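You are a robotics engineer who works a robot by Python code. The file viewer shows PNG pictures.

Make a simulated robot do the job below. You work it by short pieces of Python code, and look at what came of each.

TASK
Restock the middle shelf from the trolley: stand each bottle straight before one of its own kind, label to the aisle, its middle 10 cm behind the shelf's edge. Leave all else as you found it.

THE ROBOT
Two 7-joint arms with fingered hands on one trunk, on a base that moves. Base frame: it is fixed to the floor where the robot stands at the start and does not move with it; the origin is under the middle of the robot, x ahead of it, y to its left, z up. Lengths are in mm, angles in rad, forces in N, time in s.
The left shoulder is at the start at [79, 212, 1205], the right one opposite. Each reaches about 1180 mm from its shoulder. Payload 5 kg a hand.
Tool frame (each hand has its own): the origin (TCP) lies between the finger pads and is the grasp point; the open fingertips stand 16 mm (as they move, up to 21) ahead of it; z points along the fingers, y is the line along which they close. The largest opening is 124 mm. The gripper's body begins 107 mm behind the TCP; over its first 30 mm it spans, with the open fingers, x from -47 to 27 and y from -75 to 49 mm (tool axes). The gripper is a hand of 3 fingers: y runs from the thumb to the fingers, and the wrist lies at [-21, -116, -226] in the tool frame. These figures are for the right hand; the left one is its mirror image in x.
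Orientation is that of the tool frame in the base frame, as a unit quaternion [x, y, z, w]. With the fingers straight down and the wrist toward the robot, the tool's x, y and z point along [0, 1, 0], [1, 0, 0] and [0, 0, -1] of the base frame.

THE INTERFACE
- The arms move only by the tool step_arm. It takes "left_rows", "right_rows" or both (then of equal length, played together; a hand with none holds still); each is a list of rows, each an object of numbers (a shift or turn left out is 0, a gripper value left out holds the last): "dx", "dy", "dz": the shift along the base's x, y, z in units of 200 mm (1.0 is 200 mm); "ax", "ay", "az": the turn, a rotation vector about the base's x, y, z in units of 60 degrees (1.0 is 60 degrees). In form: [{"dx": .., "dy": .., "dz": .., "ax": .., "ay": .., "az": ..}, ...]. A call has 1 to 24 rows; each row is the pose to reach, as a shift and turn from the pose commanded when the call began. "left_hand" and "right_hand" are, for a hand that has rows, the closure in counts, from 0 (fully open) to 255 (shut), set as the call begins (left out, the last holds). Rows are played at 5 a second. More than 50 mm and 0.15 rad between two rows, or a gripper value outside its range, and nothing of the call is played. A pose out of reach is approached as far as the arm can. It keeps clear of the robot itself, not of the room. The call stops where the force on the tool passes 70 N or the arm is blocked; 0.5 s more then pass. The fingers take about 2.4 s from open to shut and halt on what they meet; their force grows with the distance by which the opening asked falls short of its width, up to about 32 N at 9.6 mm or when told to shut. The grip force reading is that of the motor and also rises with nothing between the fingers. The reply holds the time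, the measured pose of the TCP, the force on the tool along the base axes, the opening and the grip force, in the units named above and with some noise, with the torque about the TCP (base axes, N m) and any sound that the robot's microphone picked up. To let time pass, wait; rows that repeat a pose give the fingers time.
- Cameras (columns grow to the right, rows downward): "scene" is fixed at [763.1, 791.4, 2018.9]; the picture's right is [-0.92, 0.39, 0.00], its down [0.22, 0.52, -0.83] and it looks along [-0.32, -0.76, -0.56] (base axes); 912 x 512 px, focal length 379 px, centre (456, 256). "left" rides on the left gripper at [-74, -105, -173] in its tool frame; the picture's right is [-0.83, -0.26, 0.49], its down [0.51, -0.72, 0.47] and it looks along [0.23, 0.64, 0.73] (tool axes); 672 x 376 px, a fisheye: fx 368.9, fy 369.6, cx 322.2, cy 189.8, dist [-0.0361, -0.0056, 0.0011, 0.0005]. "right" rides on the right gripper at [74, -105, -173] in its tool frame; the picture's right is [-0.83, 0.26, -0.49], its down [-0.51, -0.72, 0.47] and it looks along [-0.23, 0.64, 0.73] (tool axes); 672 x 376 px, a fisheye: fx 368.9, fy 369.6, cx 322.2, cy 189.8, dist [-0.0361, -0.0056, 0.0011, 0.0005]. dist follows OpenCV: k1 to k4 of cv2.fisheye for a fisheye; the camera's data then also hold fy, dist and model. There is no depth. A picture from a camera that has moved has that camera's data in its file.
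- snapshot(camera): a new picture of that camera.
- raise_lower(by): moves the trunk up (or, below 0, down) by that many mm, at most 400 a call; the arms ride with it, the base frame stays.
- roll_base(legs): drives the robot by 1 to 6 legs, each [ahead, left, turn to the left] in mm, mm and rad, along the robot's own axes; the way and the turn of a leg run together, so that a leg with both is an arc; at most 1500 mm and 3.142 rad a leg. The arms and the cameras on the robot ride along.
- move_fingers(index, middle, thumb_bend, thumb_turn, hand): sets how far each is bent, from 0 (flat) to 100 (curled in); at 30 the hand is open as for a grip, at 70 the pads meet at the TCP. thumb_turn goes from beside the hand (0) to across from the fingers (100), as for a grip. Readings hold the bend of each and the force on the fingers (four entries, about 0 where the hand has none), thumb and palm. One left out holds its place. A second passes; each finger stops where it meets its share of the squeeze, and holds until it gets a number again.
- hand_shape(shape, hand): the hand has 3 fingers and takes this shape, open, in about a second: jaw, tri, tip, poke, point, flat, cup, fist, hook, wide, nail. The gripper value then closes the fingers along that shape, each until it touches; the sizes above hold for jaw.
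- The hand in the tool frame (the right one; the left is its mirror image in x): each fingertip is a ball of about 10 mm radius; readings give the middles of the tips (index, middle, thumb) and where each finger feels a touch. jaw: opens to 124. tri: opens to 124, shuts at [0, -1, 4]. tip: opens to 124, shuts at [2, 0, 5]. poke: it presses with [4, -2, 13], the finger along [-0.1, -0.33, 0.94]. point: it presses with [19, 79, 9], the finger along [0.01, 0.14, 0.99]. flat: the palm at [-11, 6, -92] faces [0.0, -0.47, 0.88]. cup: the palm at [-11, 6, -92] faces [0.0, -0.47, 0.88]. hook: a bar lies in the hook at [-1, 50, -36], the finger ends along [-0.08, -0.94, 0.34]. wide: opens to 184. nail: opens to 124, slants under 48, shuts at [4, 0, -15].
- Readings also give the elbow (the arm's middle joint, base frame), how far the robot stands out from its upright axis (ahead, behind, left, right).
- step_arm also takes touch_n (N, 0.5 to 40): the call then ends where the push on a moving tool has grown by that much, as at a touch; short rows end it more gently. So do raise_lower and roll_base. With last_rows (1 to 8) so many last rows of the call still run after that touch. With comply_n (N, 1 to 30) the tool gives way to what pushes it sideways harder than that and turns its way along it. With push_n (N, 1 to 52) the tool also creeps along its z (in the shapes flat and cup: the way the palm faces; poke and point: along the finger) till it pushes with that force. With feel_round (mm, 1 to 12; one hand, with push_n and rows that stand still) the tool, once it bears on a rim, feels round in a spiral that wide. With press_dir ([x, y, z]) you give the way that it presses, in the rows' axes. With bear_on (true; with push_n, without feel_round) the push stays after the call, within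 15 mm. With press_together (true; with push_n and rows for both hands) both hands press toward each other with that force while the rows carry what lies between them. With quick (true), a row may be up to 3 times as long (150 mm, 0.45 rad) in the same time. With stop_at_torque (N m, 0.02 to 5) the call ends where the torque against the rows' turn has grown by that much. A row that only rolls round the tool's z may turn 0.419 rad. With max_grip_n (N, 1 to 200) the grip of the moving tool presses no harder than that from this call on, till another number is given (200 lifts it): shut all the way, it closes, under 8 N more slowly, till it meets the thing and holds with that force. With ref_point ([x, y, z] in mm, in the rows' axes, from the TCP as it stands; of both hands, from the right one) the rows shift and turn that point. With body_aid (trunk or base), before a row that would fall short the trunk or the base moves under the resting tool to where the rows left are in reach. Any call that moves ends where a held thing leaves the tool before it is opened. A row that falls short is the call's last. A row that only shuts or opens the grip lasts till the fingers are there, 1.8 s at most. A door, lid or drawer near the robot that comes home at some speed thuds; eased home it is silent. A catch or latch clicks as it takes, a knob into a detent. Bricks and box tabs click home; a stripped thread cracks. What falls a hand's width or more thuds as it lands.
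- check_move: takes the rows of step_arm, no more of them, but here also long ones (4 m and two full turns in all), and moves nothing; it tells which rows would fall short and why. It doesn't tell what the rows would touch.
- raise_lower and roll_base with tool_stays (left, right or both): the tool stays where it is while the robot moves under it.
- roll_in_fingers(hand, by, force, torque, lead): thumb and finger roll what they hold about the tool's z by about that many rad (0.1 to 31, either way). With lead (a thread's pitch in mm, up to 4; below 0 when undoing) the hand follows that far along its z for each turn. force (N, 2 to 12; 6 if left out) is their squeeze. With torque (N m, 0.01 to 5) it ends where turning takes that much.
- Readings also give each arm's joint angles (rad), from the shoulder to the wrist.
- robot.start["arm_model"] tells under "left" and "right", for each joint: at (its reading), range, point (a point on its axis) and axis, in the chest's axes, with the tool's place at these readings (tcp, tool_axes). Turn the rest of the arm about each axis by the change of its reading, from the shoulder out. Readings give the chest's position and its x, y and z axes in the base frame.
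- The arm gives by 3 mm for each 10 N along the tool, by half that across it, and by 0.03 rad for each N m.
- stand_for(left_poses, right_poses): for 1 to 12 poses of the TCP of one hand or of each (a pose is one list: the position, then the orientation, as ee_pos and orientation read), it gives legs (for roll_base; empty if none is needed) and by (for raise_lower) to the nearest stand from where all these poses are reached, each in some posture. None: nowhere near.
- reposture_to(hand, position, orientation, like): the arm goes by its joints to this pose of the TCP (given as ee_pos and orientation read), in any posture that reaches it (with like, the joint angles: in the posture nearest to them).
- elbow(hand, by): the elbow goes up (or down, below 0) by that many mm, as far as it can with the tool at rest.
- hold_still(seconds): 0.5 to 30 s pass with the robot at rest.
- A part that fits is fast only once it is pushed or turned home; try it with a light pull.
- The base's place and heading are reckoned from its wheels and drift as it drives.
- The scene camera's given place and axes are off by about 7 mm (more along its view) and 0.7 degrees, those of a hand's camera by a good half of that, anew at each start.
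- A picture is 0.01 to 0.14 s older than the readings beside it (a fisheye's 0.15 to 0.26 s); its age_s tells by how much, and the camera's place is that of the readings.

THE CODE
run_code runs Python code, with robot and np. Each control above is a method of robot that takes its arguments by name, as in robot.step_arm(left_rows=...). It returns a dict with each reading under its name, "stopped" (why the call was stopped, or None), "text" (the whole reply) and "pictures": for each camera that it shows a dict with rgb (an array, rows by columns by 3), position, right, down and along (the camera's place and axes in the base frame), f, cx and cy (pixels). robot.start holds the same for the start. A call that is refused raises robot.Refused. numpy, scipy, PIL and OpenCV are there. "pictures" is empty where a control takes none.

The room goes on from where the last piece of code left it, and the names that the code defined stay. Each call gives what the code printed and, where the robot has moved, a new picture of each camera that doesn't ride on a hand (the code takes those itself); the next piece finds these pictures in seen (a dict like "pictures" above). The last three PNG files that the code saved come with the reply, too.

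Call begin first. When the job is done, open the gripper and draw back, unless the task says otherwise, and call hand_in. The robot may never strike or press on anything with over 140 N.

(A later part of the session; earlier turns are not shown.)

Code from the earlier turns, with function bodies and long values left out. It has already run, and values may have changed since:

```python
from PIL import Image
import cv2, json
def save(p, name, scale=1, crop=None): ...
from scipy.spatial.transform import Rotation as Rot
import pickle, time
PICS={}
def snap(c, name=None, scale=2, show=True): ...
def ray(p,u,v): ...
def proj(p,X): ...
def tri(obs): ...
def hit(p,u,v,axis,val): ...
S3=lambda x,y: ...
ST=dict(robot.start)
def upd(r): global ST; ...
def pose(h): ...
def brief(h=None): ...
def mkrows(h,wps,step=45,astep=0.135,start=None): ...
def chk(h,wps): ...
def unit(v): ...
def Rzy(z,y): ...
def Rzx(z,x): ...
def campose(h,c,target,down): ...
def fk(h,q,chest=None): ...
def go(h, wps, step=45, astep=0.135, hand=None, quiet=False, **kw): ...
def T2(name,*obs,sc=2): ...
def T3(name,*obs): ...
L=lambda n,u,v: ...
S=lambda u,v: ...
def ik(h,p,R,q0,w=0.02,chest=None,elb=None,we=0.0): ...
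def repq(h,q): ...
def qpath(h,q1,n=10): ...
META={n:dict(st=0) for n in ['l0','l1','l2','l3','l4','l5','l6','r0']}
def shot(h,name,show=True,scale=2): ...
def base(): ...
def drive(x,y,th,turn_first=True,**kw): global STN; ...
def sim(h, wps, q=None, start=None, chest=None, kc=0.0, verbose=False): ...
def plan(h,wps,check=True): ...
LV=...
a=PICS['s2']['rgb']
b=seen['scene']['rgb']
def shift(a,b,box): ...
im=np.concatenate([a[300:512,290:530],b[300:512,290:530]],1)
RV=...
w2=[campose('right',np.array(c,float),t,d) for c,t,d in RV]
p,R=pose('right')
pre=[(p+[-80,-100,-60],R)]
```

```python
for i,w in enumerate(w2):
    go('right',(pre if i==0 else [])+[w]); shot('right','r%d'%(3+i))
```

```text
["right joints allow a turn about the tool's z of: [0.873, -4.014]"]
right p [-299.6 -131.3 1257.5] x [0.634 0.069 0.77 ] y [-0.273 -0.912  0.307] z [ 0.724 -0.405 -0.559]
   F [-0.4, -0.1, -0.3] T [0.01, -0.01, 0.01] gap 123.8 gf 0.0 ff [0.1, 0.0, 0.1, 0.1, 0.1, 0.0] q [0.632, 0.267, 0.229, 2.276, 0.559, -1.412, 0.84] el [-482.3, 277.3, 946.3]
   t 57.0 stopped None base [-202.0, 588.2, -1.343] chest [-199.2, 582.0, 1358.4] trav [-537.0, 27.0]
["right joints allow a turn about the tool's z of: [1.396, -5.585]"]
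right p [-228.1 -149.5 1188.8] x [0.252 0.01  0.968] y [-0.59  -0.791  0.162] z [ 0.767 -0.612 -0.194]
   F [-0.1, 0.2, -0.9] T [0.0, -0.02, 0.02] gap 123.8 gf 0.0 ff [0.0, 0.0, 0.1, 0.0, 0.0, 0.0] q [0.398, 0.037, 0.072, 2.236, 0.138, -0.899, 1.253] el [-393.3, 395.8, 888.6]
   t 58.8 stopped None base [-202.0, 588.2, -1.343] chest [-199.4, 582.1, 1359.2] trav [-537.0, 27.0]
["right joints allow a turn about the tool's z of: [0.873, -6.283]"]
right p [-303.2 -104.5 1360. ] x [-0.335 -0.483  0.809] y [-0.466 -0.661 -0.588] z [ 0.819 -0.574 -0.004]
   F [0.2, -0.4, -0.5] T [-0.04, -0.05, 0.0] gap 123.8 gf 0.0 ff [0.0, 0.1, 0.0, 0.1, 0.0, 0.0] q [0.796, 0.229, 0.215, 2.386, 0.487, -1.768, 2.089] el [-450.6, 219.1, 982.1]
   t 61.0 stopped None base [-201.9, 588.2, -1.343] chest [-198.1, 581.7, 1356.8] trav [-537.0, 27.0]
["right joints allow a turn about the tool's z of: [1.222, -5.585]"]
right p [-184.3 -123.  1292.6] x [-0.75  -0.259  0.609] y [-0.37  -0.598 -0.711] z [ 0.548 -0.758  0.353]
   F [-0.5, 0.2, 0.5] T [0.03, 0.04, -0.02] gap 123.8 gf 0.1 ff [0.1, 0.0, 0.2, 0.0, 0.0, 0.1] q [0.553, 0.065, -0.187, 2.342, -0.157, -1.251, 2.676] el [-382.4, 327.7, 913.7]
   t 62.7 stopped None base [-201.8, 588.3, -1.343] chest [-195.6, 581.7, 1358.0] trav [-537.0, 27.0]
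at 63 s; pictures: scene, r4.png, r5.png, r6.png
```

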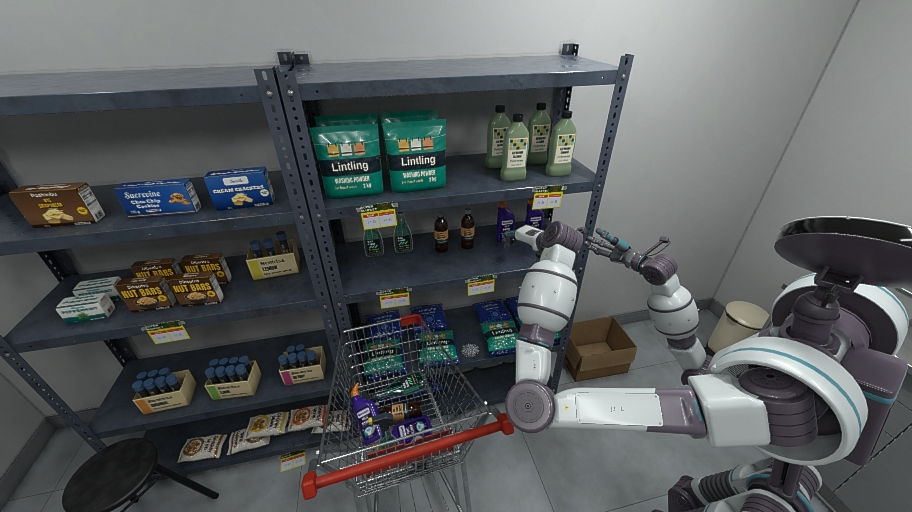

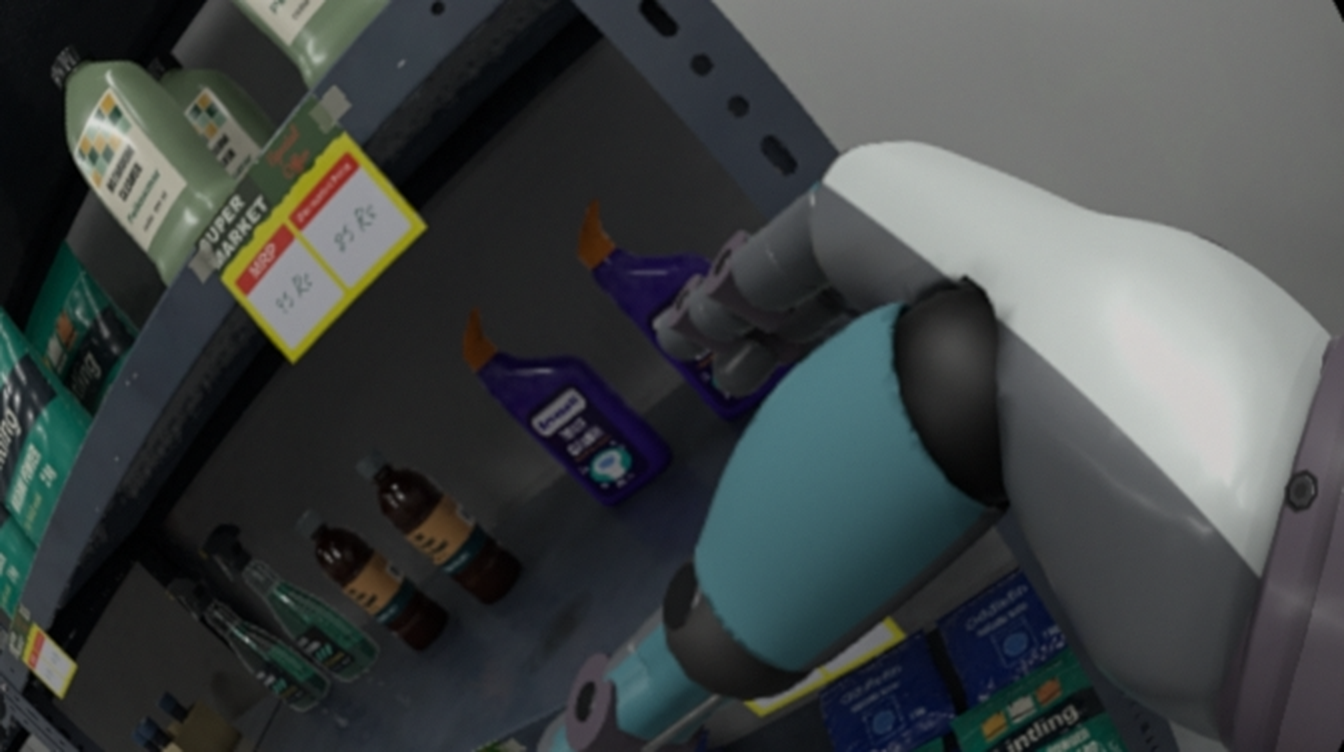

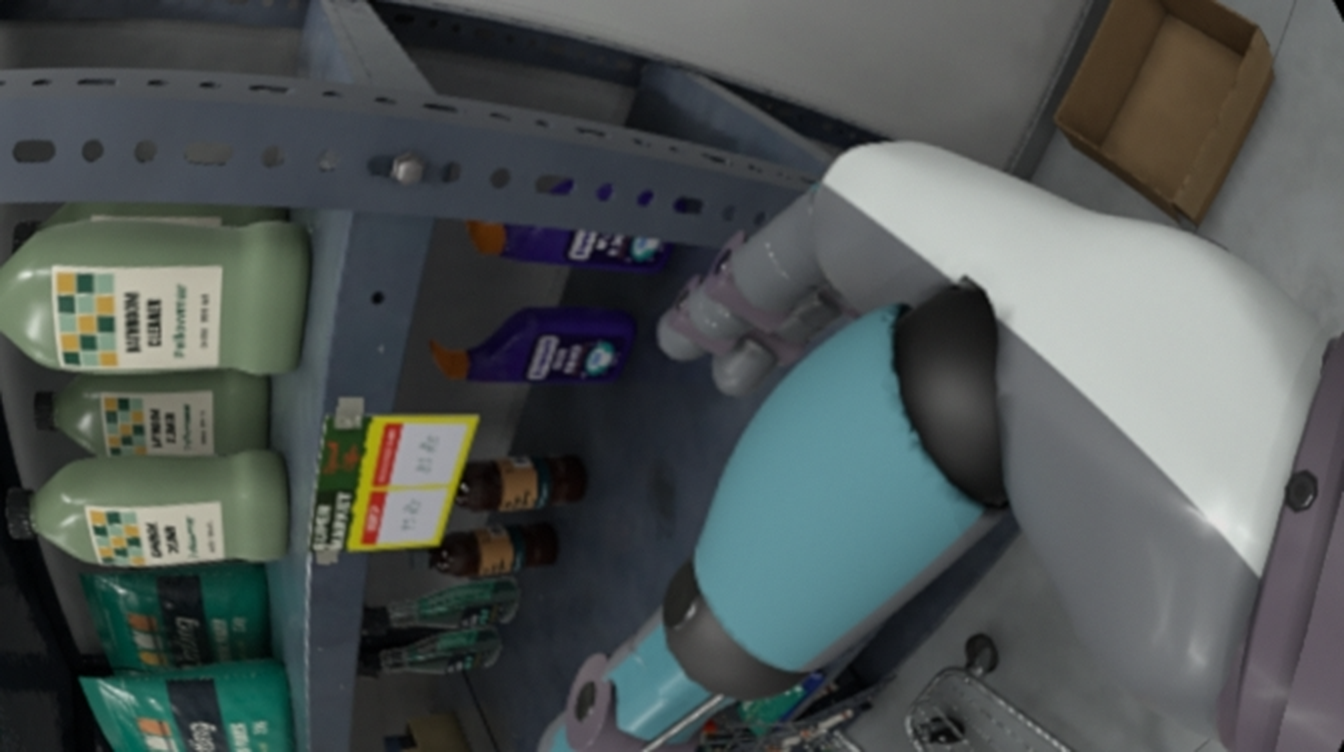

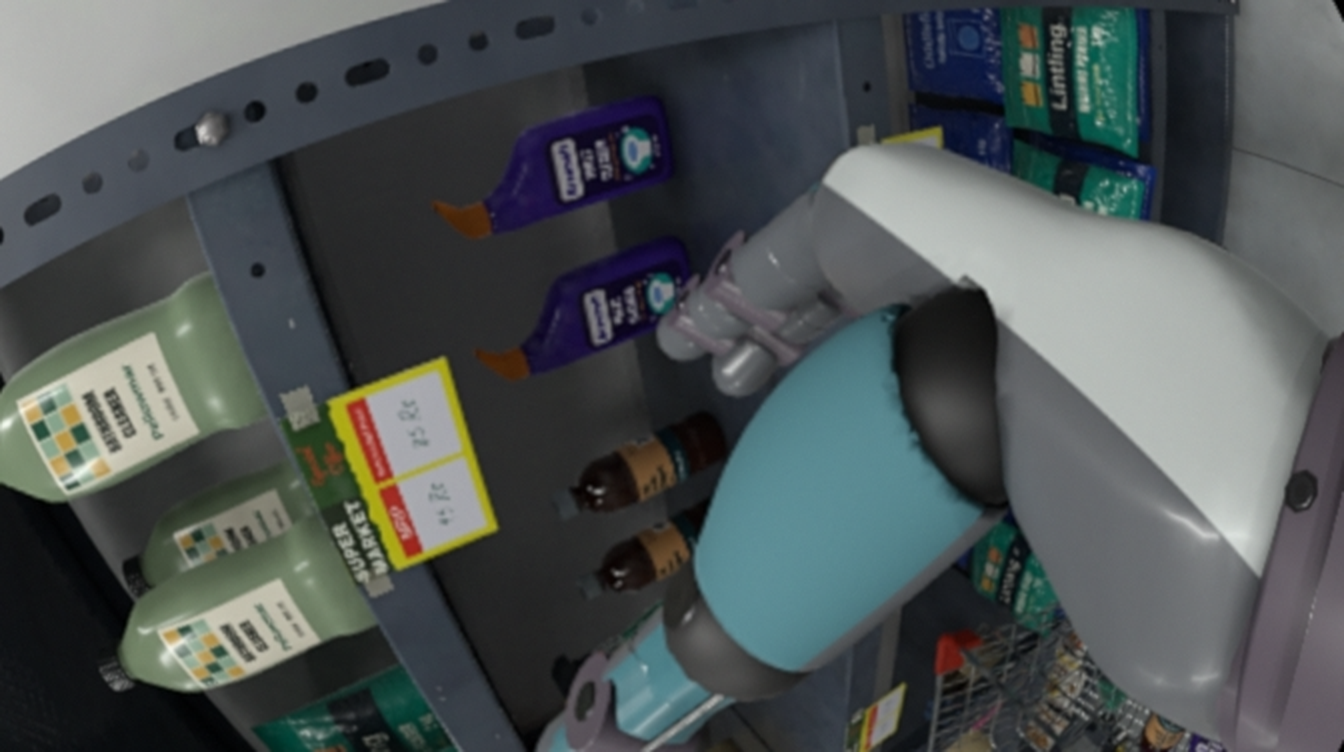

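```python
def handmask(h):
    m=np.full((376,672),255,np.uint8)
    if h=='left': poly=[(0,350),(130,255),(240,225),(400,145),(480,160),(600,245),(660,350),(600,420),(640,560),(730,660),(780,752),(0,752)]
    else: poly=[(1344,320),(1200,215),(1100,195),(920,125),(830,135),(720,225),(640,330),(700,410),(680,540),(570,650),(510,752),(1344,752)]
    cv2.fillPoly(m,[(np.array(poly)/2).astype(np.int32)],0); return m
sift=cv2.SIFT_create(contrastThreshold=0.02)
FE={}
def cam_of(n): return {'l':'left','r':'right','s':'scene'}[n[0]]
def camdirs(p,uv):
    uv=np.atleast_2d(uv).astype(float)
    if p.get('model')=='fisheye':
        xd=(uv[:,0]-p['cx'])/p['f']; yd=(uv[:,1]-p['cy'])/p['fy']; td=np.hypot(xd,yd); k=p['dist']; th=td.copy()
        for _ in range(20): th=td/(1+k[0]*th**2+k[1]*th**4+k[2]*th**6+k[3]*th**8)
        s=np.sin(th)/np.maximum(td,1e-9); return np.c_[xd*s,yd*s,np.cos(th)]
    d=np.c_[(uv[:,0]-p['cx'])/p['f'],(uv[:,1]-p['cy'])/p['f'],np.ones(len(uv))]; return d/np.linalg.norm(d,axis=1)[:,None]
def feats(n):
    if n not in FE:
        p=PICS[n]; g=cv2.cvtColor(p['rgb'],cv2.COLOR_RGB2GRAY); g=(255*(g/255.)**0.7).astype(np.uint8)
        g=cv2.resize(g,None,fx=2,fy=2,interpolation=cv2.INTER_CUBIC)
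        m=None if n[0]=='s' else cv2.resize(handmask(cam_of(n)),None,fx=2,fy=2,interpolation=cv2.INTER_NEAREST)
        k,d=sift.detectAndCompute(g,m); uv=(np.array([a.pt for a in k])-0.25+.5)/2-.5
        d=np.sqrt(d/np.maximum(d.sum(1,keepdims=True),1e-9)); FE[n]=(uv,d.astype(np.float32),camdirs(p,uv))
    return FE[n]
def CR(p): return np.array(p['position'],float), np.c_[p['right'],p['down'],p['along']]
def epi(oa,Da,ob,Db):
    b=ob-oa; n=np.cross(Da,Db); 
    na=np.cross(b,Da); nb=np.cross(b,Db)
    return (n@b)/np.sqrt((na**2).sum(1)+(nb**2).sum(1))
def match(a,b,P=None,gate=0.03):
    P=P or PICS
    ua,da,ca=feats(a); ub,db,cb=feats(b)
    oa,Ra=CR(P[a]); ob,Rb=CR(P[b])
    S=da@db.T; j=S.argmax(1); s1=S[np.arange(len(j)),j]; S2=S.copy(); S2[np.arange(len(j)),j]=-1; s2=S2.max(1)
    ok=(np.sqrt(2-2*np.minimum(s1,1))<0.75*np.sqrt(2-2*s2))&(S.argmax(0)[j]==np.arange(len(j)))
    i=np.where(ok)[0]; j=j[ok]
    Da=ca[i]@Ra.T; Db=cb[j]@Rb.T; e=epi(oa,Da,ob,Db)
    bb=ob-oa; c=(Da*Db).sum(1); ta=(Da@bb-c*(Db@bb))/(1-c*c+1e-12); tb=(c*(Da@bb)-Db@bb)/(1-c*c+1e-12)
    ok=(abs(e)<gate)&(ta>250)&(tb>250)&(ta<3500)
    return i[ok],j[ok]
META['s2']=dict(st=-1)
names=['l0','l1','l2','l3','l4','l5','l6','l7','l8','l9','l10','r0','r1','r3','r4','r5','r6','s2']
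MT={}
for ia,a in enumerate(names):
    for b in names[ia+1:]:
        i,j=match(a,b)
        if len(i)>=8: MT[a,b]=(i,j)
print({k:len(v[0]) for k,v in MT.items()})
print({n:META[n]['st'] for n in names})
```

```text
{('l0', 'l1'): 51, ('l0', 'l2'): 118, ('l0', 'l3'): 14, ('l0', 'r1'): 10, ('l1', 'l2'): 102, ('l1', 'l3'): 130, ('l1', 'l4'): 15, ('l1', 'l6'): 25, ('l1', 'l7'): 16, ('l1', 's2'): 16, ('l2', 'l3'): 48, ('l3', 'l4'): 17, ('l3', 'l6'): 12, ('l3', 'l7'): 26, ('l3', 's2'): 23, ('l4', 'l5'): 185, ('l4', 'l6'): 185, ('l4', 'l7'): 151, ('l4', 'l8'): 72, ('l4', 'l9'): 80, ('l4', 'l10'): 29, ('l4', 'r4'): 8, ('l4', 'r6'): 10, ('l4', 's2'): 33, ('l5', 'l6'): 92, ('l5', 'l7'): 47, ('l5', 'l8'): 39, ('l5', 'l9'): 80, ('l5', 'l10'): 8, ('l5', 'r4'): 12, ('l5', 's2'): 11, ('l6', 'l7'): 182, ('l6', 'l8'): 40, ('l6', 'l9'): 44, ('l6', 'l10'): 46, ('l6', 'r4'): 9, ('l6', 'r6'): 26, ('l6', 's2'): 28, ('l7', 'l8'): 55, ('l7', 'l9'): 72, ('l7', 'l10'): 42, ('l7', 'r3'): 9, ('l7', 'r4'): 15, ('l7', 'r5'): 8, ('l7', 'r6'): 16, ('l7', 's2'): 48, ('l8', 'l9'): 61, ('l8', 'l10'): 183, ('l8', 'r1'): 11, ('l8', 'r3'): 52, ('l8', 'r4'): 54, ('l8', 'r5'): 39, ('l8', 'r6'): 86, ('l8', 's2'): 25, ('l9', 'l10'): 27, ('l9', 'r3'): 20, ('l9', 'r4'): 37, ('l9', 'r6'): 15, ('l10', 'r0'): 15, ('l10', 'r1'): 38, ('l10', 'r3'): 33, ('l10', 'r4'): 31, ('l10', 'r5'): 8, ('l10', 'r6'): 86, ('l10', 's2'): 13, ('r0', 'r1'): 28, ('r3', 'r4'): 132, ('r3', 'r5'): 92, ('r3', 'r6'): 114, ('r4', 'r5'): 21, ('r4', 'r6'): 98, ('r5', 'r6'): 70, ('r6', 's2'): 8}
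{'l0': 0, 'l1': 0, 'l2': 0, 'l3': 0, 'l4': 0, 'l5': 0, 'l6': 0, 'l7': 1, 'l8': 4, 'l9': 4, 'l10': 4, 'r0': 0, 'r1': 1, 'r3': 4, 'r4': 4, 'r5': 4, 'r6': 4, 's2': -1}
at 63 s; pictures: none, as the robot has not moved
```

```python
from scipy.sparse import lil_matrix
def corrected(n,camc,stc,picc=None):
    p=PICS[n]; o,R=CR(p); c=camc[cam_of(n)]
    o=o+R@c[3:]; R=R@Rot.from_rotvec(c[:3]).as_matrix()
    if picc is not None: o=o+picc[3:]; R=Rot.from_rotvec(picc[:3]).as_matrix()@R
    st=META[n]['st']
    if st in stc:
        s=stc[st]; Z=Rot.from_rotvec([0,0,s[2]]).as_matrix(); o=Z@o+[s[0],s[1],0]; R=Z@R
    q=dict(p); q.update(position=o,right=R[:,0],down=R[:,1],along=R[:,2]); return q
def run_ba(names,MT,sts,x0=None,verbose=True):
    cams=['left','right','scene']; nS=len(sts); nN=len(names)
    def unpack(x):
        camc={c:x[6*i:6*i+6]*[1e-3,1e-3,1e-3,1,1,1] for i,c in enumerate(cams)}
        stc={s:x[18+3*i:21+3*i]*[1,1,1e-3] for i,s in enumerate(sts)}
        pc={n:x[18+3*nS+6*i:24+3*nS+6*i]*[1e-3,1e-3,1e-3,1,1,1] for i,n in enumerate(names)}
        return camc,stc,pc
    sig=np.r_[[5,5,5,3,3,3]*2,[8,8,8,6,6,8],[30,30,30]*nS,[1.5,1.5,1.5,0.7,0.7,0.7]*nN]
    def allp(x):
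        camc,stc,pc=unpack(x); return {n:corrected(n,camc,stc,pc[n]) for n in names}
    def res(x):
        P={n:CR(p) for n,p in allp(x).items()}; r=[]
        for (a,b),(i,j) in MT.items():
            oa,Ra=P[a]; ob,Rb=P[b]; r.append(epi(oa,FE[a][2][i]@Ra.T,ob,FE[b][2][j]@Rb.T)*370/0.4)
        return np.concatenate(r)
    x=np.zeros(len(sig)) if x0 is None else x0
    for c in (12,6,3,1.5,1.5,1.5,1.5,1.5):
        r=res(x); w=1/np.sqrt(1+(r/c)**2)
        J=np.stack([(res(x+np.eye(len(x))[k]*0.01)-r)/0.01 for k in range(len(x))],1)
        A=np.r_[J*w[:,None],np.diag(1/sig)]; b=np.r_[r*w,x/sig]
        x=x-np.linalg.lstsq(A,b,rcond=None)[0]
    r=res(x); sd=np.sqrt(np.diag(np.linalg.inv(A.T@A)))
    if verbose:
        print('med px',np.median(abs(r))*0.4,'inl',(abs(r)<3).mean())
        print(x[:18].reshape(3,6)); print(sd[:18].reshape(3,6)); print(x[18:18+3*nS].reshape(-1,3)); print(sd[18:18+3*nS].reshape(-1,3))
    return x,unpack(x),allp(x)
t0=time.time()
xb,(CAMC,STC,PC),CP=run_ba(names,MT,[1,4]); print(time.time()-t0)
print({n:(v*[1e3,1e3,1e3,1,1,1]).round(1).tolist() for n,v in PC.items()})
```

```text
med px 0.20630295213390837 inl 0.8371150729335495
[[-7.275 -0.125  3.2   -0.6    1.273  0.485]
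 [-3.358 11.318 -5.988 -3.934  5.334  5.539]
 [-0.578 -0.81   1.085 -9.774  4.041 -8.319]]
[[0.799 0.864 0.863 0.706 0.574 0.681]
 [0.873 0.847 1.035 0.553 0.517 0.914]
 [1.853 1.951 1.783 2.284 2.177 2.413]]
[[ 0.171  1.452 -1.331]
 [15.698 10.235 21.955]]
[[0.814 1.351 1.532]
 [1.13  0.81  1.146]]
20.122288703918457
{'l0': [0.1, -0.9, -0.5, 0.6, -0.0, 0.3], 'l1': [0.3, -2.4, -0.3, 1.1, 0.1, -0.4], 'l2': [-0.4, 1.7, 0.9, -0.7, -0.9, -0.1], 'l3': [-1.3, 1.5, -0.5, -1.0, 0.4, 0.2], 'l4': [1.5, -0.6, -0.6, 0.7, -0.1, -0.1], 'l5': [1.9, 0.1, -1.0, 0.1, 0.3, 0.4], 'l6': [-1.4, -5.3, 2.6, -1.1, 0.2, -0.3], 'l7': [-1.1, 1.8, -0.2, 0.1, 0.0, 0.3], 'l8': [-0.3, 1.7, 0.8, -0.6, 0.1, 0.1], 'l9': [0.2, 1.0, -0.4, -0.5, -0.4, -0.3], 'l10': [-0.5, 1.2, -0.8, 1.2, 0.2, 0.7], 'r0': [-0.3, -0.4, -0.3, 0.1, -0.0, -0.4], 'r1': [0.1, 0.1, 0.1, -0.1, -0.0, -0.1], 'r3': [-0.1, 0.9, 1.0, 0.1, -0.1, 0.2], 'r4': [-0.5, 1.0, 1.1, 0.6, 0.1, -0.3], 'r5': [1.3, 0.2, -0.6, -0.4, 1.2, -0.2], 'r6': [1.0, -1.0, -0.1, -0.4, -1.1, 0.0], 's2': [-0.0, -0.1, 0.0, 0.2, 0.0, -0.0]}
at 63 s; pictures: none, as the robot has not moved
```

```python
def W2(name,*obs,pr=True):
    o=[]
    for t in obs:
        n,u,v=t[:3]; sc,ox,oy=t[3:] if len(t)>3 else (2,0,0)
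        o.append((CP[n],(u+.5)/sc-.5+ox,(v+.5)/sc-.5+oy))
    X,e=tri(o)
    if pr: print(name,X.round(1),e.round(1))
    return X
SA=lambda u,v:('s2',u,v,4,320,190); SB=lambda u,v:('s2',u,v,5,300,310)
G={}
G['ut1BL']=W2('ut1BL',('l4',746,171),('l5',640,71),('l6',661,101),('l7',648,48),('l8',288,197),('l9',546,57),SA(177,159))
G['ut1BR']=W2('ut1BR',('l4',897,172),('l5',861,65),('l6',850,106),('l7',781,50),('l9',659,103),SA(308,140))
G['ut1TL']=W2('ut1TL',('l4',742,86),('l8',283,126),SA(165,93))
G['ut2BL']=W2('ut2BL',('l8',1073,221),('l10',1010,63),('r4',294,362),('r5',441,544),('r6',497,529),SA(848,77))
G['ut2BR']=W2('ut2BR',('l8',1220,252),('l10',1195,51),('r4',426,226),('r5',479,415),('r6',444,357),SA(964,66))
G['ut2TR']=W2('ut2TR',('l8',1229,157),('r4',343,133),('r5',372,416),('r6',328,402))
G['t1TL']=W2('t1TL',('l4',756,544),('l5',671,603),('l6',680,481),('l7',665,347),SA(241,427))
G['t1TR']=W2('t1TR',('l4',888,550),('l5',859,621),('l6',820,491),('l7',775,352),SA(357,409))
G['t2TL']=W2('t2TL',('l4',1135,551),('l5',1202,622),('l6',1081,505),('l7',992,375),('l8',688,586),('l10',752,491))
G['t2TR']=W2('t2TR',('l4',1223,546),('l5',1315,606),('l6',1176,503),('l7',1082,379),('l8',830,605),('l10',888,479))
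G['t3TL']=W2('t3TL',('l8',1034,629),('l10',1096,453),('l7',1190,392),SA(848,335))
G['t3TR']=W2('t3TR',('l8',1154,642),('l10',1221,443),('l7',1254,396),SA(950,322))
G['holeR_mid']=W2('holeR_mid',('l8',1196,631),('l10',1265,427),('r6',867,87))
G['holeR_up']=W2('holeR_up',('l8',1310,167),('r4',437,8),('r5',377,298),('r6',258,270))
G['holeL_up']=W2('holeL_up',('l4',657,76),('l8',241,126),SA(84,92))
G['holeL_mid']=W2('holeL_mid',('l4',658,528),SA(149,434))
G['G1s']=W2('G1 stripes',('l4',768,376),('l5',724,377),('l6',704,259),('l7',685,190),SA(213,227))
G['G2s']=W2('G2 stripes',('l4',881,381),('l5',872,386),('l6',830,268),('l7',787,198),('l9',682,396),SA(331,212))
G['G1c']=W2('G1 collar',('l4',773,238),('l5',733,200),('l6',711,113),('l7',690,70),('l9',673,205))
G['G2c']=W2('G2 collar',('l4',889,243),('l5',881,207),('l6',845,123),('l7',796,77),('l9',771,266),('l8',557,228),('l10',523,165))
G['G2top']=W2('G2 top',('l4',884,196),('l5',875,147),('l9',787,218),('l8',553,184))
G['G2noz']=W2('G2 nozzle',('l4',856,203),('l5',837,157),('l9',759,212),('l8',524,194),('l10',477,146))
G['B1']=W2('B1 cap',('l4',1037,277),('l5',1073,250),('l6',1009,173),('l7',931,117),('l8',695,265),('l9',892,380),('l10',661,160),('r6',592,584),('r4',310,523))
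G['B2']=W2('B2 cap',('l4',1126,285),('l5',1187,265),('l6',1110,191),('l7',1020,132),('l8',815,274),('l9',1002,457),('l10',782,130),('r6',567,503),('r4',372,465))
G['P1b']=W2('P1 brand',('l4',1235,362),('l5',1316,363),('l6',1219,281),('l7',1127,209),('l8',990,372),('l9',1098,642),('l10',995,174),('r4',558,412),('r5',544,358),('r6',597,317))
G['P2b']=W2('P2 brand',('l4',1303,367),('l6',1291,296),('l8',1116,387),('l9',1196,719),('l10',1135,156),('r6',568,170))
G['P1l']=W2('P1 logo',('l4',1225,414),('l5',1303,432),('l6',1203,334),('l7',1116,256),('l8',980,436),('l9',1052,698),('l10',1004,237),('r4',610,465),('r5',600,358))
G['P2l']=W2('P2 logo',('l4',1294,416),('l6',1274,344),('l7',1189,268),('l8',1102,448),('l10',1138,219),('r6',637,151))
G['P1t']=W2('P1 tip',('l4',1239,269),('l5',1318,249),('l6',1238,186),('l8',1004,255),('l9',1174,540),('l10',972,49),('r4',475,311),('r5',431,343),('r6',476,352))
G['P2t']=W2('P2 tip',('l8',1132,273),('l9',1267,619),('r4',595,203),('r6',435,205))
```

```text
ut1BL [ 612.6 -477.4 1305. ] [0.4 0.3 0.7 0.6 0.1 0.9 0.3]
ut1BR [ 490.8 -456.8 1309.5] [0.2 0.5 0.2 0.5 0.8 0.4]
ut1TL [ 614.6 -477.4 1375.4] [0.8 0.3 0.7]
ut2BL [ -51.1 -363.  1310.5] [0.9 0.5 0.5 1.7 0.7 1.4]
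ut2BR [-173.6 -340.5 1307.5] [0.4 2.3 0.9 0.7 1.  3.7]
ut2TR [-174.3 -341.6 1376.4] [0.7 0.4 0.6 0.8]
t1TL [ 593.4 -470.1  977.5] [0.6 1.6 1.7 1.5 2.1]
t1TR [ 471.2 -453.5  975.5] [0.5 0.6 0.8 1.8 2.7]
t2TL [ 212.1 -408.9  973.2] [3.  0.7 0.6 3.9 0.1 0.8]
t2TR [  88.6 -390.2  975.5] [1.1 1.6 0.6 2.3 0.5 1.7]
t3TL [ -98.5 -368.7  966.6] [0.8 0.7 1.2 0.6]
t3TR [-211.7 -332.8  976.8] [2.6 0.5 2.8 0.9]
holeR_mid [-254.9 -326.3  987.3] [0.6 0.6 0.3]
holeR_up [-254.8 -328.1 1385.9] [0.4 0.1 0.4 0.8]
holeL_up [ 683.2 -491.5 1383.8] [1.  0.8 0.4]
holeL_mid [ 683.9 -483.2  987.8] [0.5 0.5]
G1 stripes [ 551.9 -730.5 1064.8] [0.9 1.4 0.5 0.7 0.6]
G2 stripes [ 414.7 -707.4 1064.4] [0.2 1.  1.8 2.1 1.2 1.3]
G1 collar [ 546.6 -750.  1229.7] [1.5 0.4 2.6 0.5 3.1]
G2 collar [ 408.5 -728.5 1229.5] [0.7 1.5 2.9 0.2 1.9 1.7 0.8]
G2 top [ 416.3 -730.4 1284.6] [0.3 0.4 3.5 3.1]
G2 nozzle [ 450.7 -732.3 1273.4] [1.2 1.  1.4 1.  1.4]
B1 cap [ 236.9 -663.  1203.6] [2.1 1.3 1.2 0.4 0.3 2.1 1.5 3.5 1.5]
B2 cap [ 109.1 -641.4 1203.7] [1.3 0.4 1.2 1.4 0.6 2.7 0.4 3.  1.5]
P1 brand [ -84.1 -602.1 1122. ] [2.  1.4 1.  0.3 0.7 3.2 0.4 0.9 1.9 0.9]
P2 brand [-232.2 -577.2 1122.1] [1.1 1.5 0.3 2.1 0.6 1.5]
P1 logo [ -84.3 -601.7 1048.7] [0.6 2.  2.9 3.4 1.1 2.2 1.7 1.8 0.9]
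P2 logo [-231.  -575.9 1050.1] [1.2 1.2 2.5 1.2 1.8 1. ]
P1 tip [ -90.4 -622.3 1242.7] [0.4 1.3 0.8 0.6 0.3 1.2 1.4 0.6 0.1]
P2 tip [-237.5 -592.8 1242.9] [1.2 0.2 1.3 0.6]
at 63 s; pictures: none, as the robot has not moved
```

```python
ANG=np.radians(9.7); U=np.array([np.cos(ANG),-np.sin(ANG),0]); N=np.array([np.sin(ANG),np.cos(ANG),0]); ZZ=np.array([0,0,1.])
E0=-366.
def toS(X): X=np.array(X); return np.stack([X@U,X@N-E0,X[...,2]],-1)
def frS(u,n,z): return u*U+(n+E0)*N+z*ZZ
for k,v in G.items(): print(k,toS(v).round(1))
def hitS(nm,u,v,n=0,sc=2,ox=0,oy=0):
    o,d=ray(CP[nm],(u+.5)/sc-.5+ox,(v+.5)/sc-.5+oy); t=(n+E0-o@N)/(d@N); return toS(o+t*d)
for a in [('l5',1000,582),('l5',1150,582),('l5',630,557),('l6',900,468),('l6',1250,482),('l8',1230,609),('l8',900,579),('l8',640,544),('l10',640,470),('l10',1290,405),('l4',1000,521)]: print('edge',a,hitS(*a).round(1))
for a in [('l5',1000,641),('l8',900,623),('l8',800,121),('l8',800,52),('l4',680,104),('l4',680,52),('r6',330,320),('r6',235,320)]: print('lip',a,hitS(*a).round(1))
for a in [('l4',600,300),('l4',540,150),('l8',1270,560),('l8',1300,560),('r6',275,160)]: print('post',a,hitS(*a).round(1))
print()
Tr={}
Tr['FL']=W2('rim front far',('l0',1265,135),('r0',650,318),('l3',1313,42),SB(222,107))
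Tr['FR']=W2('rim front near',('l6',835,598),('l7',796,459),('l1',1312,415),SB(603,33),('r6',945,640))
Tr['bumpL']=W2('bumper left end',('l6',752,592),('l7',726,450),('l1',1308,297),SB(505,42),('l4',822,672))
W2('handle far',('l2',48,62),SB(45,875))
W2('handle near',('l2',265,662),SB(1028,568))
W2('seat bar far',('l2',190,22),('r1',470,35),SB(100,765))
W2('seat bar near',('r1',185,268),SB(945,515))
W2('seat corner far',('l1',380,152),('l2',316,175),('l3',496,168),('r1',415,140))
W2('seat corner near',('r1',268,266),SB(750,602))
W2('seat hinge far',('l1',527,160),('l3',607,148),('r1',408,240))
W2('seat hinge near',('l1',608,520),('l3',697,540),('r1',272,388))
W2('floor near back',('l1',706,522),('l2',732,510),('l3',764,516),('r1',278,497))
W2('floor far back',('l2',650,104),('l3',675,107))
W2('floor near front',('l1',1068,392),('l2',1133,407),('l3',1127,392))
```

```text
ut1BL [ 684.3   -1.3 1305. ]
ut1BR [ 560.8   -1.6 1309.5]
ut1TL [ 686.2   -1.  1375.4]
ut2BL [  10.8   -0.4 1310.5]
ut2BR [-113.8    1.1 1307.5]
ut2TR [-114.2   -0.  1376.4]
t1TL [664.1   2.6 977.5]
t1TR [540.8  -1.7 975.5]
t2TL [278.   -1.3 973.2]
t2TR [153.   -3.7 975.5]
t3TL [-35.  -14.  966.6]
t3TR [-152.6    2.3  976.8]
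holeR_mid [-196.2    1.4  987.3]
holeR_up [-195.8   -0.3 1385.9]
holeL_up [ 756.2   -3.4 1383.8]
holeL_mid [755.6   5.  987.8]
G1s [ 667.1 -261.1 1064.8]
G2s [ 528.  -261.4 1064.4]
G1c [ 665.1 -281.2 1229.7]
G2c [ 525.4 -283.3 1229.5]
G2top [ 533.4 -283.8 1284.6]
G2noz [ 567.7 -279.9 1273.4]
B1 [ 345.2 -247.6 1203.6]
B2 [ 215.6 -247.8 1203.7]
P1b [  18.5 -241.7 1122. ]
P2b [-131.6 -242.1 1122.1]
P1l [  18.3 -241.3 1048.7]
P2l [-130.7 -240.6 1050.1]
P1t [  15.7 -262.7 1242.7]
P2t [-134.2 -258.3 1242.9]
edge ('l5', 1000, 582) [ 453.1   -0.  1009.2]
edge ('l5', 1150, 582) [ 339.3    0.  1008.9]
edge ('l5', 630, 557) [ 691.6   -0.  1008.9]
edge ('l6', 900, 468) [ 475.6    0.  1009.2]
edge ('l6', 1250, 482) [  61.1    0.  1009.7]
edge ('l8', 1230, 609) [-225.7    0.  1010.9]
edge ('l8', 900, 579) [  98.6   -0.  1014.6]
edge ('l8', 640, 544) [ 321.8   -0.  1009.4]
edge ('l10', 640, 470) [ 374.6    0.  1011.8]
edge ('l10', 1290, 405) [-220.     0.  1007.6]
edge ('l4', 1000, 521) [ 436.9    0.  1008.7]
lip ('l5', 1000, 641) [442.8   0.  964.1]
lip ('l8', 900, 623) [ 90.2  -0.  969.7]
lip ('l8', 800, 121) [ 206.2    0.  1360.2]
lip ('l8', 800, 52) [ 206.8    0.  1408.9]
lip ('l4', 680, 104) [ 737.4   -0.  1360.1]
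lip ('l4', 680, 52) [ 737.1   -0.  1404.4]
lip ('r6', 330, 320) [-156.4   -0.  1358.6]
lip ('r6', 235, 320) [-176.1    0.  1405.8]
post ('l4', 600, 300) [ 806.1    0.  1195.3]
post ('l4', 540, 150) [ 857.    -0.  1324.4]
post ('l8', 1270, 560) [-249.7    0.  1063.2]
post ('l8', 1300, 560) [-288.7    0.  1064.6]
post ('r6', 275, 160) [-244.4   -0.  1359.9]

rim front far [ 762.8 -459.1  848.6] [3.1 4.6 3.  1.5]
rim front near [ 434.2 -437.3  836.8] [2.5 3.1 0.6 4.6 5.8]
bumper left end [ 516.9 -460.   831.3] [2.  0.1 1.4 1.6 1. ]
handle far [ 931.   236.8 1039.6] [0. 0.]
handle near [432.2 253.1 960.6] [48.5 48.5]
seat bar far [910.1 143.9 960.8] [2.5 2.4 0.2]
seat bar near [414.7 183.6 958.7] [6.8 6.8]
seat corner far [784.2 122.5 878.7] [2.1 1.1 1.9 3.4]
seat corner near [523.5 148.3 875. ] [1.6 1.6]
seat hinge far [807.8  82.4 688.5] [1.8 1.2 2.8]
seat hinge near [502.9 108.1 691.3] [1.7 1.6 1.3]
floor near back [447.   55.3 540.3] [3.2 4.8 2.1 4.8]
floor far back [848.5  22.9 544.2] [0.2 0.2]
floor near front [ 479.1 -317.6  621.7] [5.6 1.6 4.5]
at 63 s; pictures: none, as the robot has not moved
```

```python
def ortho(P,origin,ex,ey,w,h,res=2.0):
    # picture of the plane origin + a*ex + b*ey, a in w, b in h (b upward), res px per mm
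    a=np.arange(w[0],w[1],1/res); b=np.arange(h[1],h[0],-1/res); A,B=np.meshgrid(a,b)
    X=origin+A.reshape(-1,1)*ex+B.reshape(-1,1)*ey; uv=proj(P,X).astype(np.float32)
    im=cv2.remap(P['rgb'],uv[:,0].reshape(A.shape),uv[:,1].reshape(A.shape),cv2.INTER_CUBIC)
    im=(255*(im/255.)**0.7).astype(np.uint8).copy()
    for t in range(int(np.ceil(w[0]/20))*20,int(w[1]),20):
        x=int((t-w[0])*res); cv2.line(im,(x,im.shape[0]-8),(x,im.shape[0]),(255,255,0),1); 
        if t%40==0: cv2.putText(im,str(t),(x-10,im.shape[0]-10),0,0.35,(255,255,0),1)
    for t in range(int(np.ceil(h[0]/20))*20,int(h[1]),20):
        y=int((h[1]-t)*res); cv2.line(im,(0,y),(8,y),(255,255,0),1); cv2.putText(im,str(t),(9,y+4),0,0.35,(255,255,0),1)
    return im
ims=[ortho(CP['l5'],frS(666,-282,1009),-U,ZZ,(-80,80),(-20,300),2.5),ortho(CP['l9'],frS(345,-248,1009),-U,ZZ,(-80,80),(-20,300),2.5),ortho(CP['l8'],frS(18.4,-261,1009),-U,ZZ,(-80,80),(-20,300),2.5),ortho(CP['r6'],frS(-131,-261,1009),-U,ZZ,(-80,80),(-20,300),2.5)]
Image.fromarray(np.concatenate(ims,1)).save('o.png')
F={}
F['Pa_tip']=W2('purpleA tip',('l0',1068,409),('l1',973,71),('l2',989,18),('l3',1080,92),('r1',624,392))
F['Pa_logo']=W2('purpleA logo',('l0',858,575),('l1',768,151),('l2',775,122),('l3',861,145),SB(345,603))
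F['Pa_brand']=W2('purpleA brand',('l0',927,512),('l1',839,114),('l2',839,77),('l3',940,117),SB(318,514))
F['Pb_logo']=W2('purpleB logo',('l1',783,378),('l2',793,371),('l3',861,382),SB(601,580))
F['Pb_brand']=W2('purpleB brand',('l1',765,298),('l2',774,283),('l3',846,300),SB(511,604))
W2('purpleB corner L',('l1',754,429),('l2',768,422),('l3',828,430))
W2('purpleB corner R',('l1',840,411),('l2',861,405),('l3',914,412))
W2('purpleB cap base',('l1',714,222),('l2',733,198),('l0',815,668))
W2('brownL text',('l1',857,270),('l2',878,254),('l3',951,280))
W2('brownL teal',('l1',868,311),('l2',882,303),('l3',948,320))
W2('glassL stripes',('l1',1013,331),('l2',1053,336),('l3',1082,343))
W2('glassL collar',('l1',952,166),('l2',989,125),('l0',1078,532))
W2('glassS nozzle',('l1',625,130),('l2',530,137),('l3',786,160),('r1',486,237))
W2('brownS cap',('l3',699,417),('r0',210,213),('r1',350,303))
```

```text
purpleA tip [ 758.7 -288.2  709.6] [0.8 0.6 1.  0.5 1. ]
purpleA logo [ 760.2 -109.9  636.4] [0.3 0.7 1.8 0.8 1.6]
purpleA brand [ 765.4 -174.4  666.4] [1.  0.4 1.1 0.2 0.5]
purpleB logo [569.8 -59.8 620.8] [0.3 0.8 1.  1. ]
purpleB brand [640.8 -65.5 623.8] [0.6 1.  1.9 2. ]
purpleB corner L [532.6 -22.  604.2] [0.9 0.5 0.5]
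purpleB corner R [ 526.2 -102.1  604. ] [2.1 2.5 1.7]
purpleB cap base [722.4 -43.4 590.6] [0.9 0.7 0.3]
brownL text [ 636.7 -152.2  638.8] [4.5 2.7 2.9]
brownL teal [ 602.  -146.1  631.1] [1.2 0.1 1.2]
glassL stripes [ 548.2 -266.   643.8] [0.5 0.8 0.4]
glassL collar [ 704.8 -266.2  625.7] [2.3 1.6 0.7]
glassS nozzle [750.3 -17.2 834.4] [1.4 0.5 0.2 1.7]
brownS cap [613.3  75.3 763.7] [2.5 0.4 2.3]
at 63 s; pictures: o.png
```

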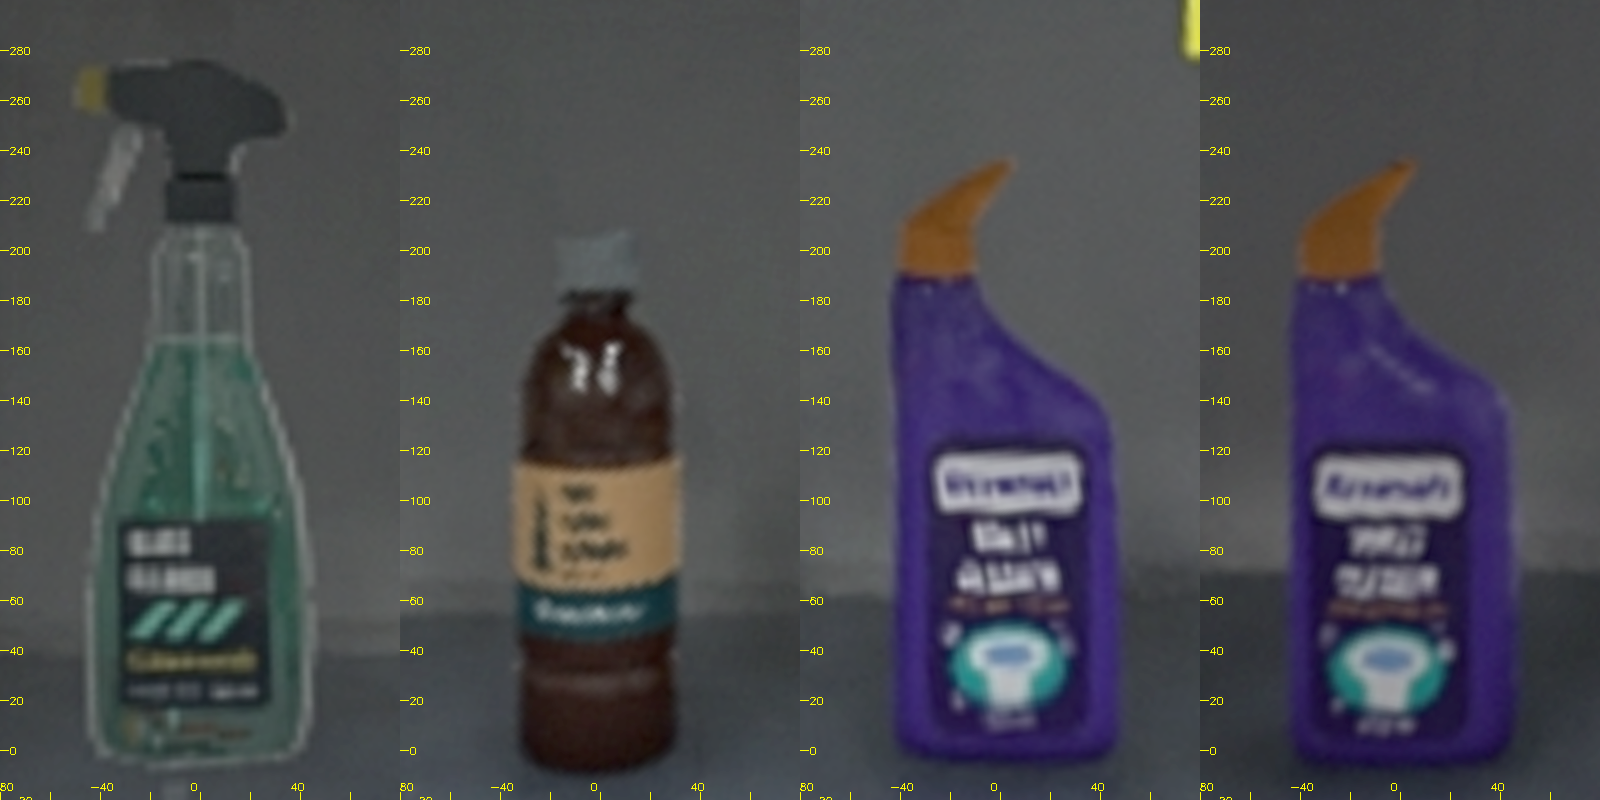

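```python
from scipy.spatial import cKDTree
CORR=STC[4].copy()
def Zc(): return Rot.from_rotvec([0,0,CORR[2]])
def o2w(p,R=None):
    q=Zc().apply(p)+[CORR[0],CORR[1],0]; return q if R is None else (q,Zc()*R)
def w2o(p,R=None):
    q=Zc().inv().apply(np.array(p,float)-[CORR[0],CORR[1],0]); return q if R is None else (q,Zc().inv()*R)
def wpose(h): return o2w(*pose(h))
def wchest(): return o2w(np.array(ST['chest position'])), Zc().as_matrix()@np.array(ST['chest axes']).T
def wbase(): b=base(); p=o2w(np.array([b[0],b[1],0])); return np.array([p[0],p[1],b[2]+CORR[2]])
def seg(a,b,d=8):
    a=np.array(a,float); b=np.array(b,float); n=int(np.linalg.norm(b-a)/d)+2; return a+(b-a)*np.linspace(0,1,n)[:,None]
def quad(a,b,c,d,r=8):
    a,b,c,d=[np.array(v,float) for v in(a,b,c,d)]; n=int(max(np.linalg.norm(d-a),np.linalg.norm(c-b))/r)+2
    return np.concatenate([seg(a+(d-a)*t,b+(c-b)*t,r) for t in np.linspace(0,1,n)])
def tube(a,b,rad,d=8):
    a=np.array(a,float); b=np.array(b,float); z=unit(b-a); x=unit(np.cross(z,[0.3,0.2,0.9])); y=np.cross(z,x)
    return np.concatenate([seg(a,b,d)+rad*(np.cos(t)*x+np.sin(t)*y) for t in np.arange(0,6.28,min(0.8,d/rad))])
def boxS(u0,u1,n0,n1,z0,z1,r=10):
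    c=lambda u,n,z:frS(u,n,z)
    return np.concatenate([quad(c(u0,n0,z),c(u1,n0,z),c(u1,n1,z),c(u0,n1,z),r) for z in(z0,z1)]+[quad(c(u0,n,z0),c(u1,n,z0),c(u1,n,z1),c(u0,n,z1),r) for n in(n0,n1)]+[quad(c(u,n0,z0),c(u,n1,z0),c(u,n1,z1),c(u,n0,z1),r) for u in(u0,u1)])
TV=dict(rFf=(766,-468,845),rFn=(430,-448,840),rBf=(908,135,965),rBn=(415,176,962),fBn=(447,55,542),fBf=(848,23,542),fFn=(468,-345,612),fFf=(765,-368,612),hF=(931,237,1040),hN=(405,277,1040))
def build_env():
    t=TV; E={}
    E['tr_floor']=quad(t['fBn'],t['fBf'],t['fFf'],t['fFn'])
    E['tr_near']=quad(t['fBn'],t['rBn'],t['rFn'],t['fFn']); E['tr_far']=quad(t['fBf'],t['rBf'],t['rFf'],t['fFf'])
    E['tr_front']=quad(t['fFn'],t['fFf'],t['rFf'],t['rFn']); E['tr_back']=quad(t['fBn'],t['fBf'],t['rBf'],t['rBn'])
    E['seat']=quad((503,108,690),(808,82,690),(790,122,880),(520,146,878))
    E['handle']=np.concatenate([tube(t['hF'],t['hN'],24),tube(t['hF'],t['rBf'],12),tube(t['hN'],t['rBn'],12),tube(t['rBn'],t['fBn'],12),tube(t['fBn'],(430,230,100),15),tube((430,230,130),(480,-380,130),25)])
    E['mid']=boxS(-290,2000,-400,0,964,1009); E['upper']=boxS(-290,2000,-400,0,1359,1408); E['low']=boxS(-290,2000,-400,0,564,609,20); E['top']=boxS(-290,2000,-400,0,1759,1808,20); E['bot']=boxS(-290,2000,-400,0,0,210,30)
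    E['posts']=np.concatenate([boxS(-295,-245,-50,5,0,1850),boxS(805,910,-50,5,0,1850)])
    E['tags']=np.concatenate([boxS(558,688,-2,1,1303,1408,5),boxS(-116,13,-2,1,1305,1408,5),boxS(538,668,-2,1,900,1000),boxS(150,280,-2,1,900,1000),boxS(-155,-28,-2,1,900,1000)])
    E['goods']=boxS(-240,800,-300,-15,1408,1700,20)
    return E
def ring(a0,a1,ft,h,pw=3.0,n=36):
    t=np.linspace(0,2*np.pi,n,endpoint=False); c,s=np.cos(t),np.sin(t)
    return np.c_[(a0+a1)/2+(a1-a0)/2*np.sign(c)*abs(c)**(2/pw), np.full(n,h), ft*np.sign(s)*abs(s)**(2/pw)]
PROF={'G':(3.0,[(0,-39,39,19),(8,-43,43,22),(50,-44,44,22),(85,-42,42,22),(125,-32,32,20),(163,-20,20,17),(205,-18,18,16),(210,-14,14,14),(243,-14,14,12),(246,-36,35,12),(256,-50,35,12),(272,-50,15,12),(276,-15,10,8)]),
      'B':(2.0,[(0,-26,26,26),(6,-31.5,31.5,31.5),(140,-31.5,31.5,31.5),(160,-25,25,25),(175,-14,14,14),(185,-15,15,15),(205,-15,15,15)]),
      'P':(4.0,[(0,-38,38,17),(6,-42,42,21),(130,-42,42,21),(142,-42,36,20),(165,-43,2,17),(190,-42,-11,15),(208,-40,-12,13),(222,-24,-6,8),(234,-1,4,2)])}
def bottle_pts(k,dh=6):
    pw,pr=PROF[k]; pr=np.array(pr,float); hs=np.unique(np.r_[np.arange(0,pr[-1,0],dh),pr[:,0]])
    P=[ring(*[np.interp(h,pr[:,0],pr[:,i]) for i in(1,2,3)],h,pw) for h in hs]
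    P+=[ring(pr[0,1]*s,pr[0,2]*s,pr[0,3]*s,0,pw) for s in(0.3,0.65)]
    if k=='G': P.append(seg((-28,248,0),(-43,208,0),5))
    return np.concatenate(P)
BP={k:bottle_pts(k) for k in PROF}   # bottle frame: x = right as seen from the label, y = up, z = label normal
RSH=Rot.from_matrix(np.c_[-U,ZZ,N])
BOT={n:(k,frS(u,d,1009),RSH) for n,k,u,d in [('G1','G',666,-282),('G2','G',526,-282),('B1','B',345,-248),('B2','B',215.6,-248),('P1','P',18.4,-261),('P2','P',-131,-261)]}
def bpose(feat_w,feat_b,hdir,fdir):
    y=unit(hdir); z=np.array(fdir,float); z=unit(z-y*(z@y)); R=Rot.from_matrix(np.c_[np.cross(y,z),y,z]); return np.array(feat_w)-R.apply(feat_b),R
BOT['PA']=('P',*bpose(F['Pa_logo'],(0,40,21),F['Pa_brand']-F['Pa_logo'],(0.6,0.3,0.7)))
BOT['PB']=('P',*bpose(F['Pb_logo'],(0,40,21),F['Pb_brand']-F['Pb_logo'],(0,0.17,1)))
BOT['GL']=('G',*bpose((548.2,-266,643.8),(-3,56,22),(1,-0.02,0.02),(0,0.17,1)))
BOT['BL']=('B',*bpose((602,-148,633),(0,56,31.5),(1,-0.1,0),(0,0,1)))
BOT['GS']=('G',*bpose((750.3,-17.2,834.4),(-44,265,0),(0,-0.1,1),(0,1,0)))
BOT['BS']=('B',*bpose((613.3,75.3,763.7),(0,203,0),(0.1,0.2,1),(0,1,0)))
def bworld(n): k,p,R=BOT[n]; return R.apply(BP[k])+p
def overlay(P,name,bots=None,scale=2,crop=None,extra=None,edges=False,gamma=0.8):
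    im=cv2.resize(P['rgb'],None,fx=scale,fy=scale,interpolation=cv2.INTER_CUBIC); im=(255*(im/255.)**gamma).astype(np.uint8)
    f=lambda X:np.round((np.atleast_2d(proj(P,X))+.5)*scale-.5).astype(np.int32)
    for n in (bots if bots is not None else BOT):
        k,p,R=BOT[n]; pw,pr=PROF[k]; m=np.zeros(im.shape[:2],np.uint8)
        if (p-P['position'])@P['along']<20: continue
        rs=[f(R.apply(ring(r[1],r[2],r[3],r[0],pw))+p) for r in pr]
        for a,b in zip(rs[:-1],rs[1:]): cv2.fillConvexPoly(m,cv2.convexHull(np.r_[a,b]),255)
        c,_=cv2.findContours(m,cv2.RETR_EXTERNAL,cv2.CHAIN_APPROX_NONE); cv2.drawContours(im,c,-1,(255,255,0),1)
        lm={'P':[(0,40,21),(0,113,21)],'G':[(-3,56,22)],'B':[(0,56,31.5),(0,95,31.5)]}[k]
        for q in f(R.apply(lm)+p): cv2.circle(im,tuple(map(int,q)),3,(255,0,0),-1)
    if edges:
        for a,b in [('rFf','rFn'),('rFf','rBf'),('rFn','rBn'),('rBf','rBn'),('fBn','fBf'),('fBn','fFn'),('fBf','fFf'),('fFn','fFf'),('fFn','rFn'),('fFf','rFf'),('fBn','rBn'),('fBf','rBf'),('hF','hN')]:
            cv2.polylines(im,[f(seg(TV[a],TV[b],20))],False,(0,255,255),1)
        cv2.polylines(im,[f(seg(frS(-245,0,1009),frS(805,0,1009),20))],False,(0,255,255),1)
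    if extra is not None:
        for q in f(extra): cv2.circle(im,tuple(map(int,q)),3,(255,0,255),-1)
    if crop: im=im[crop[1]*scale:crop[3]*scale,crop[0]*scale:crop[2]*scale]
    if name: Image.fromarray(im).save(name+'.png')
    return im
overlay(CP['l2'],'o1',edges=True); overlay(CP['r1'],'o2',edges=True,scale=3,crop=(60,0,400,376)); overlay(CP['s2'],'o3',edges=True,scale=5,crop=(295,310,520,510));
```

```text
at 63 s; pictures: o1.png, o2.png, o3.png
```

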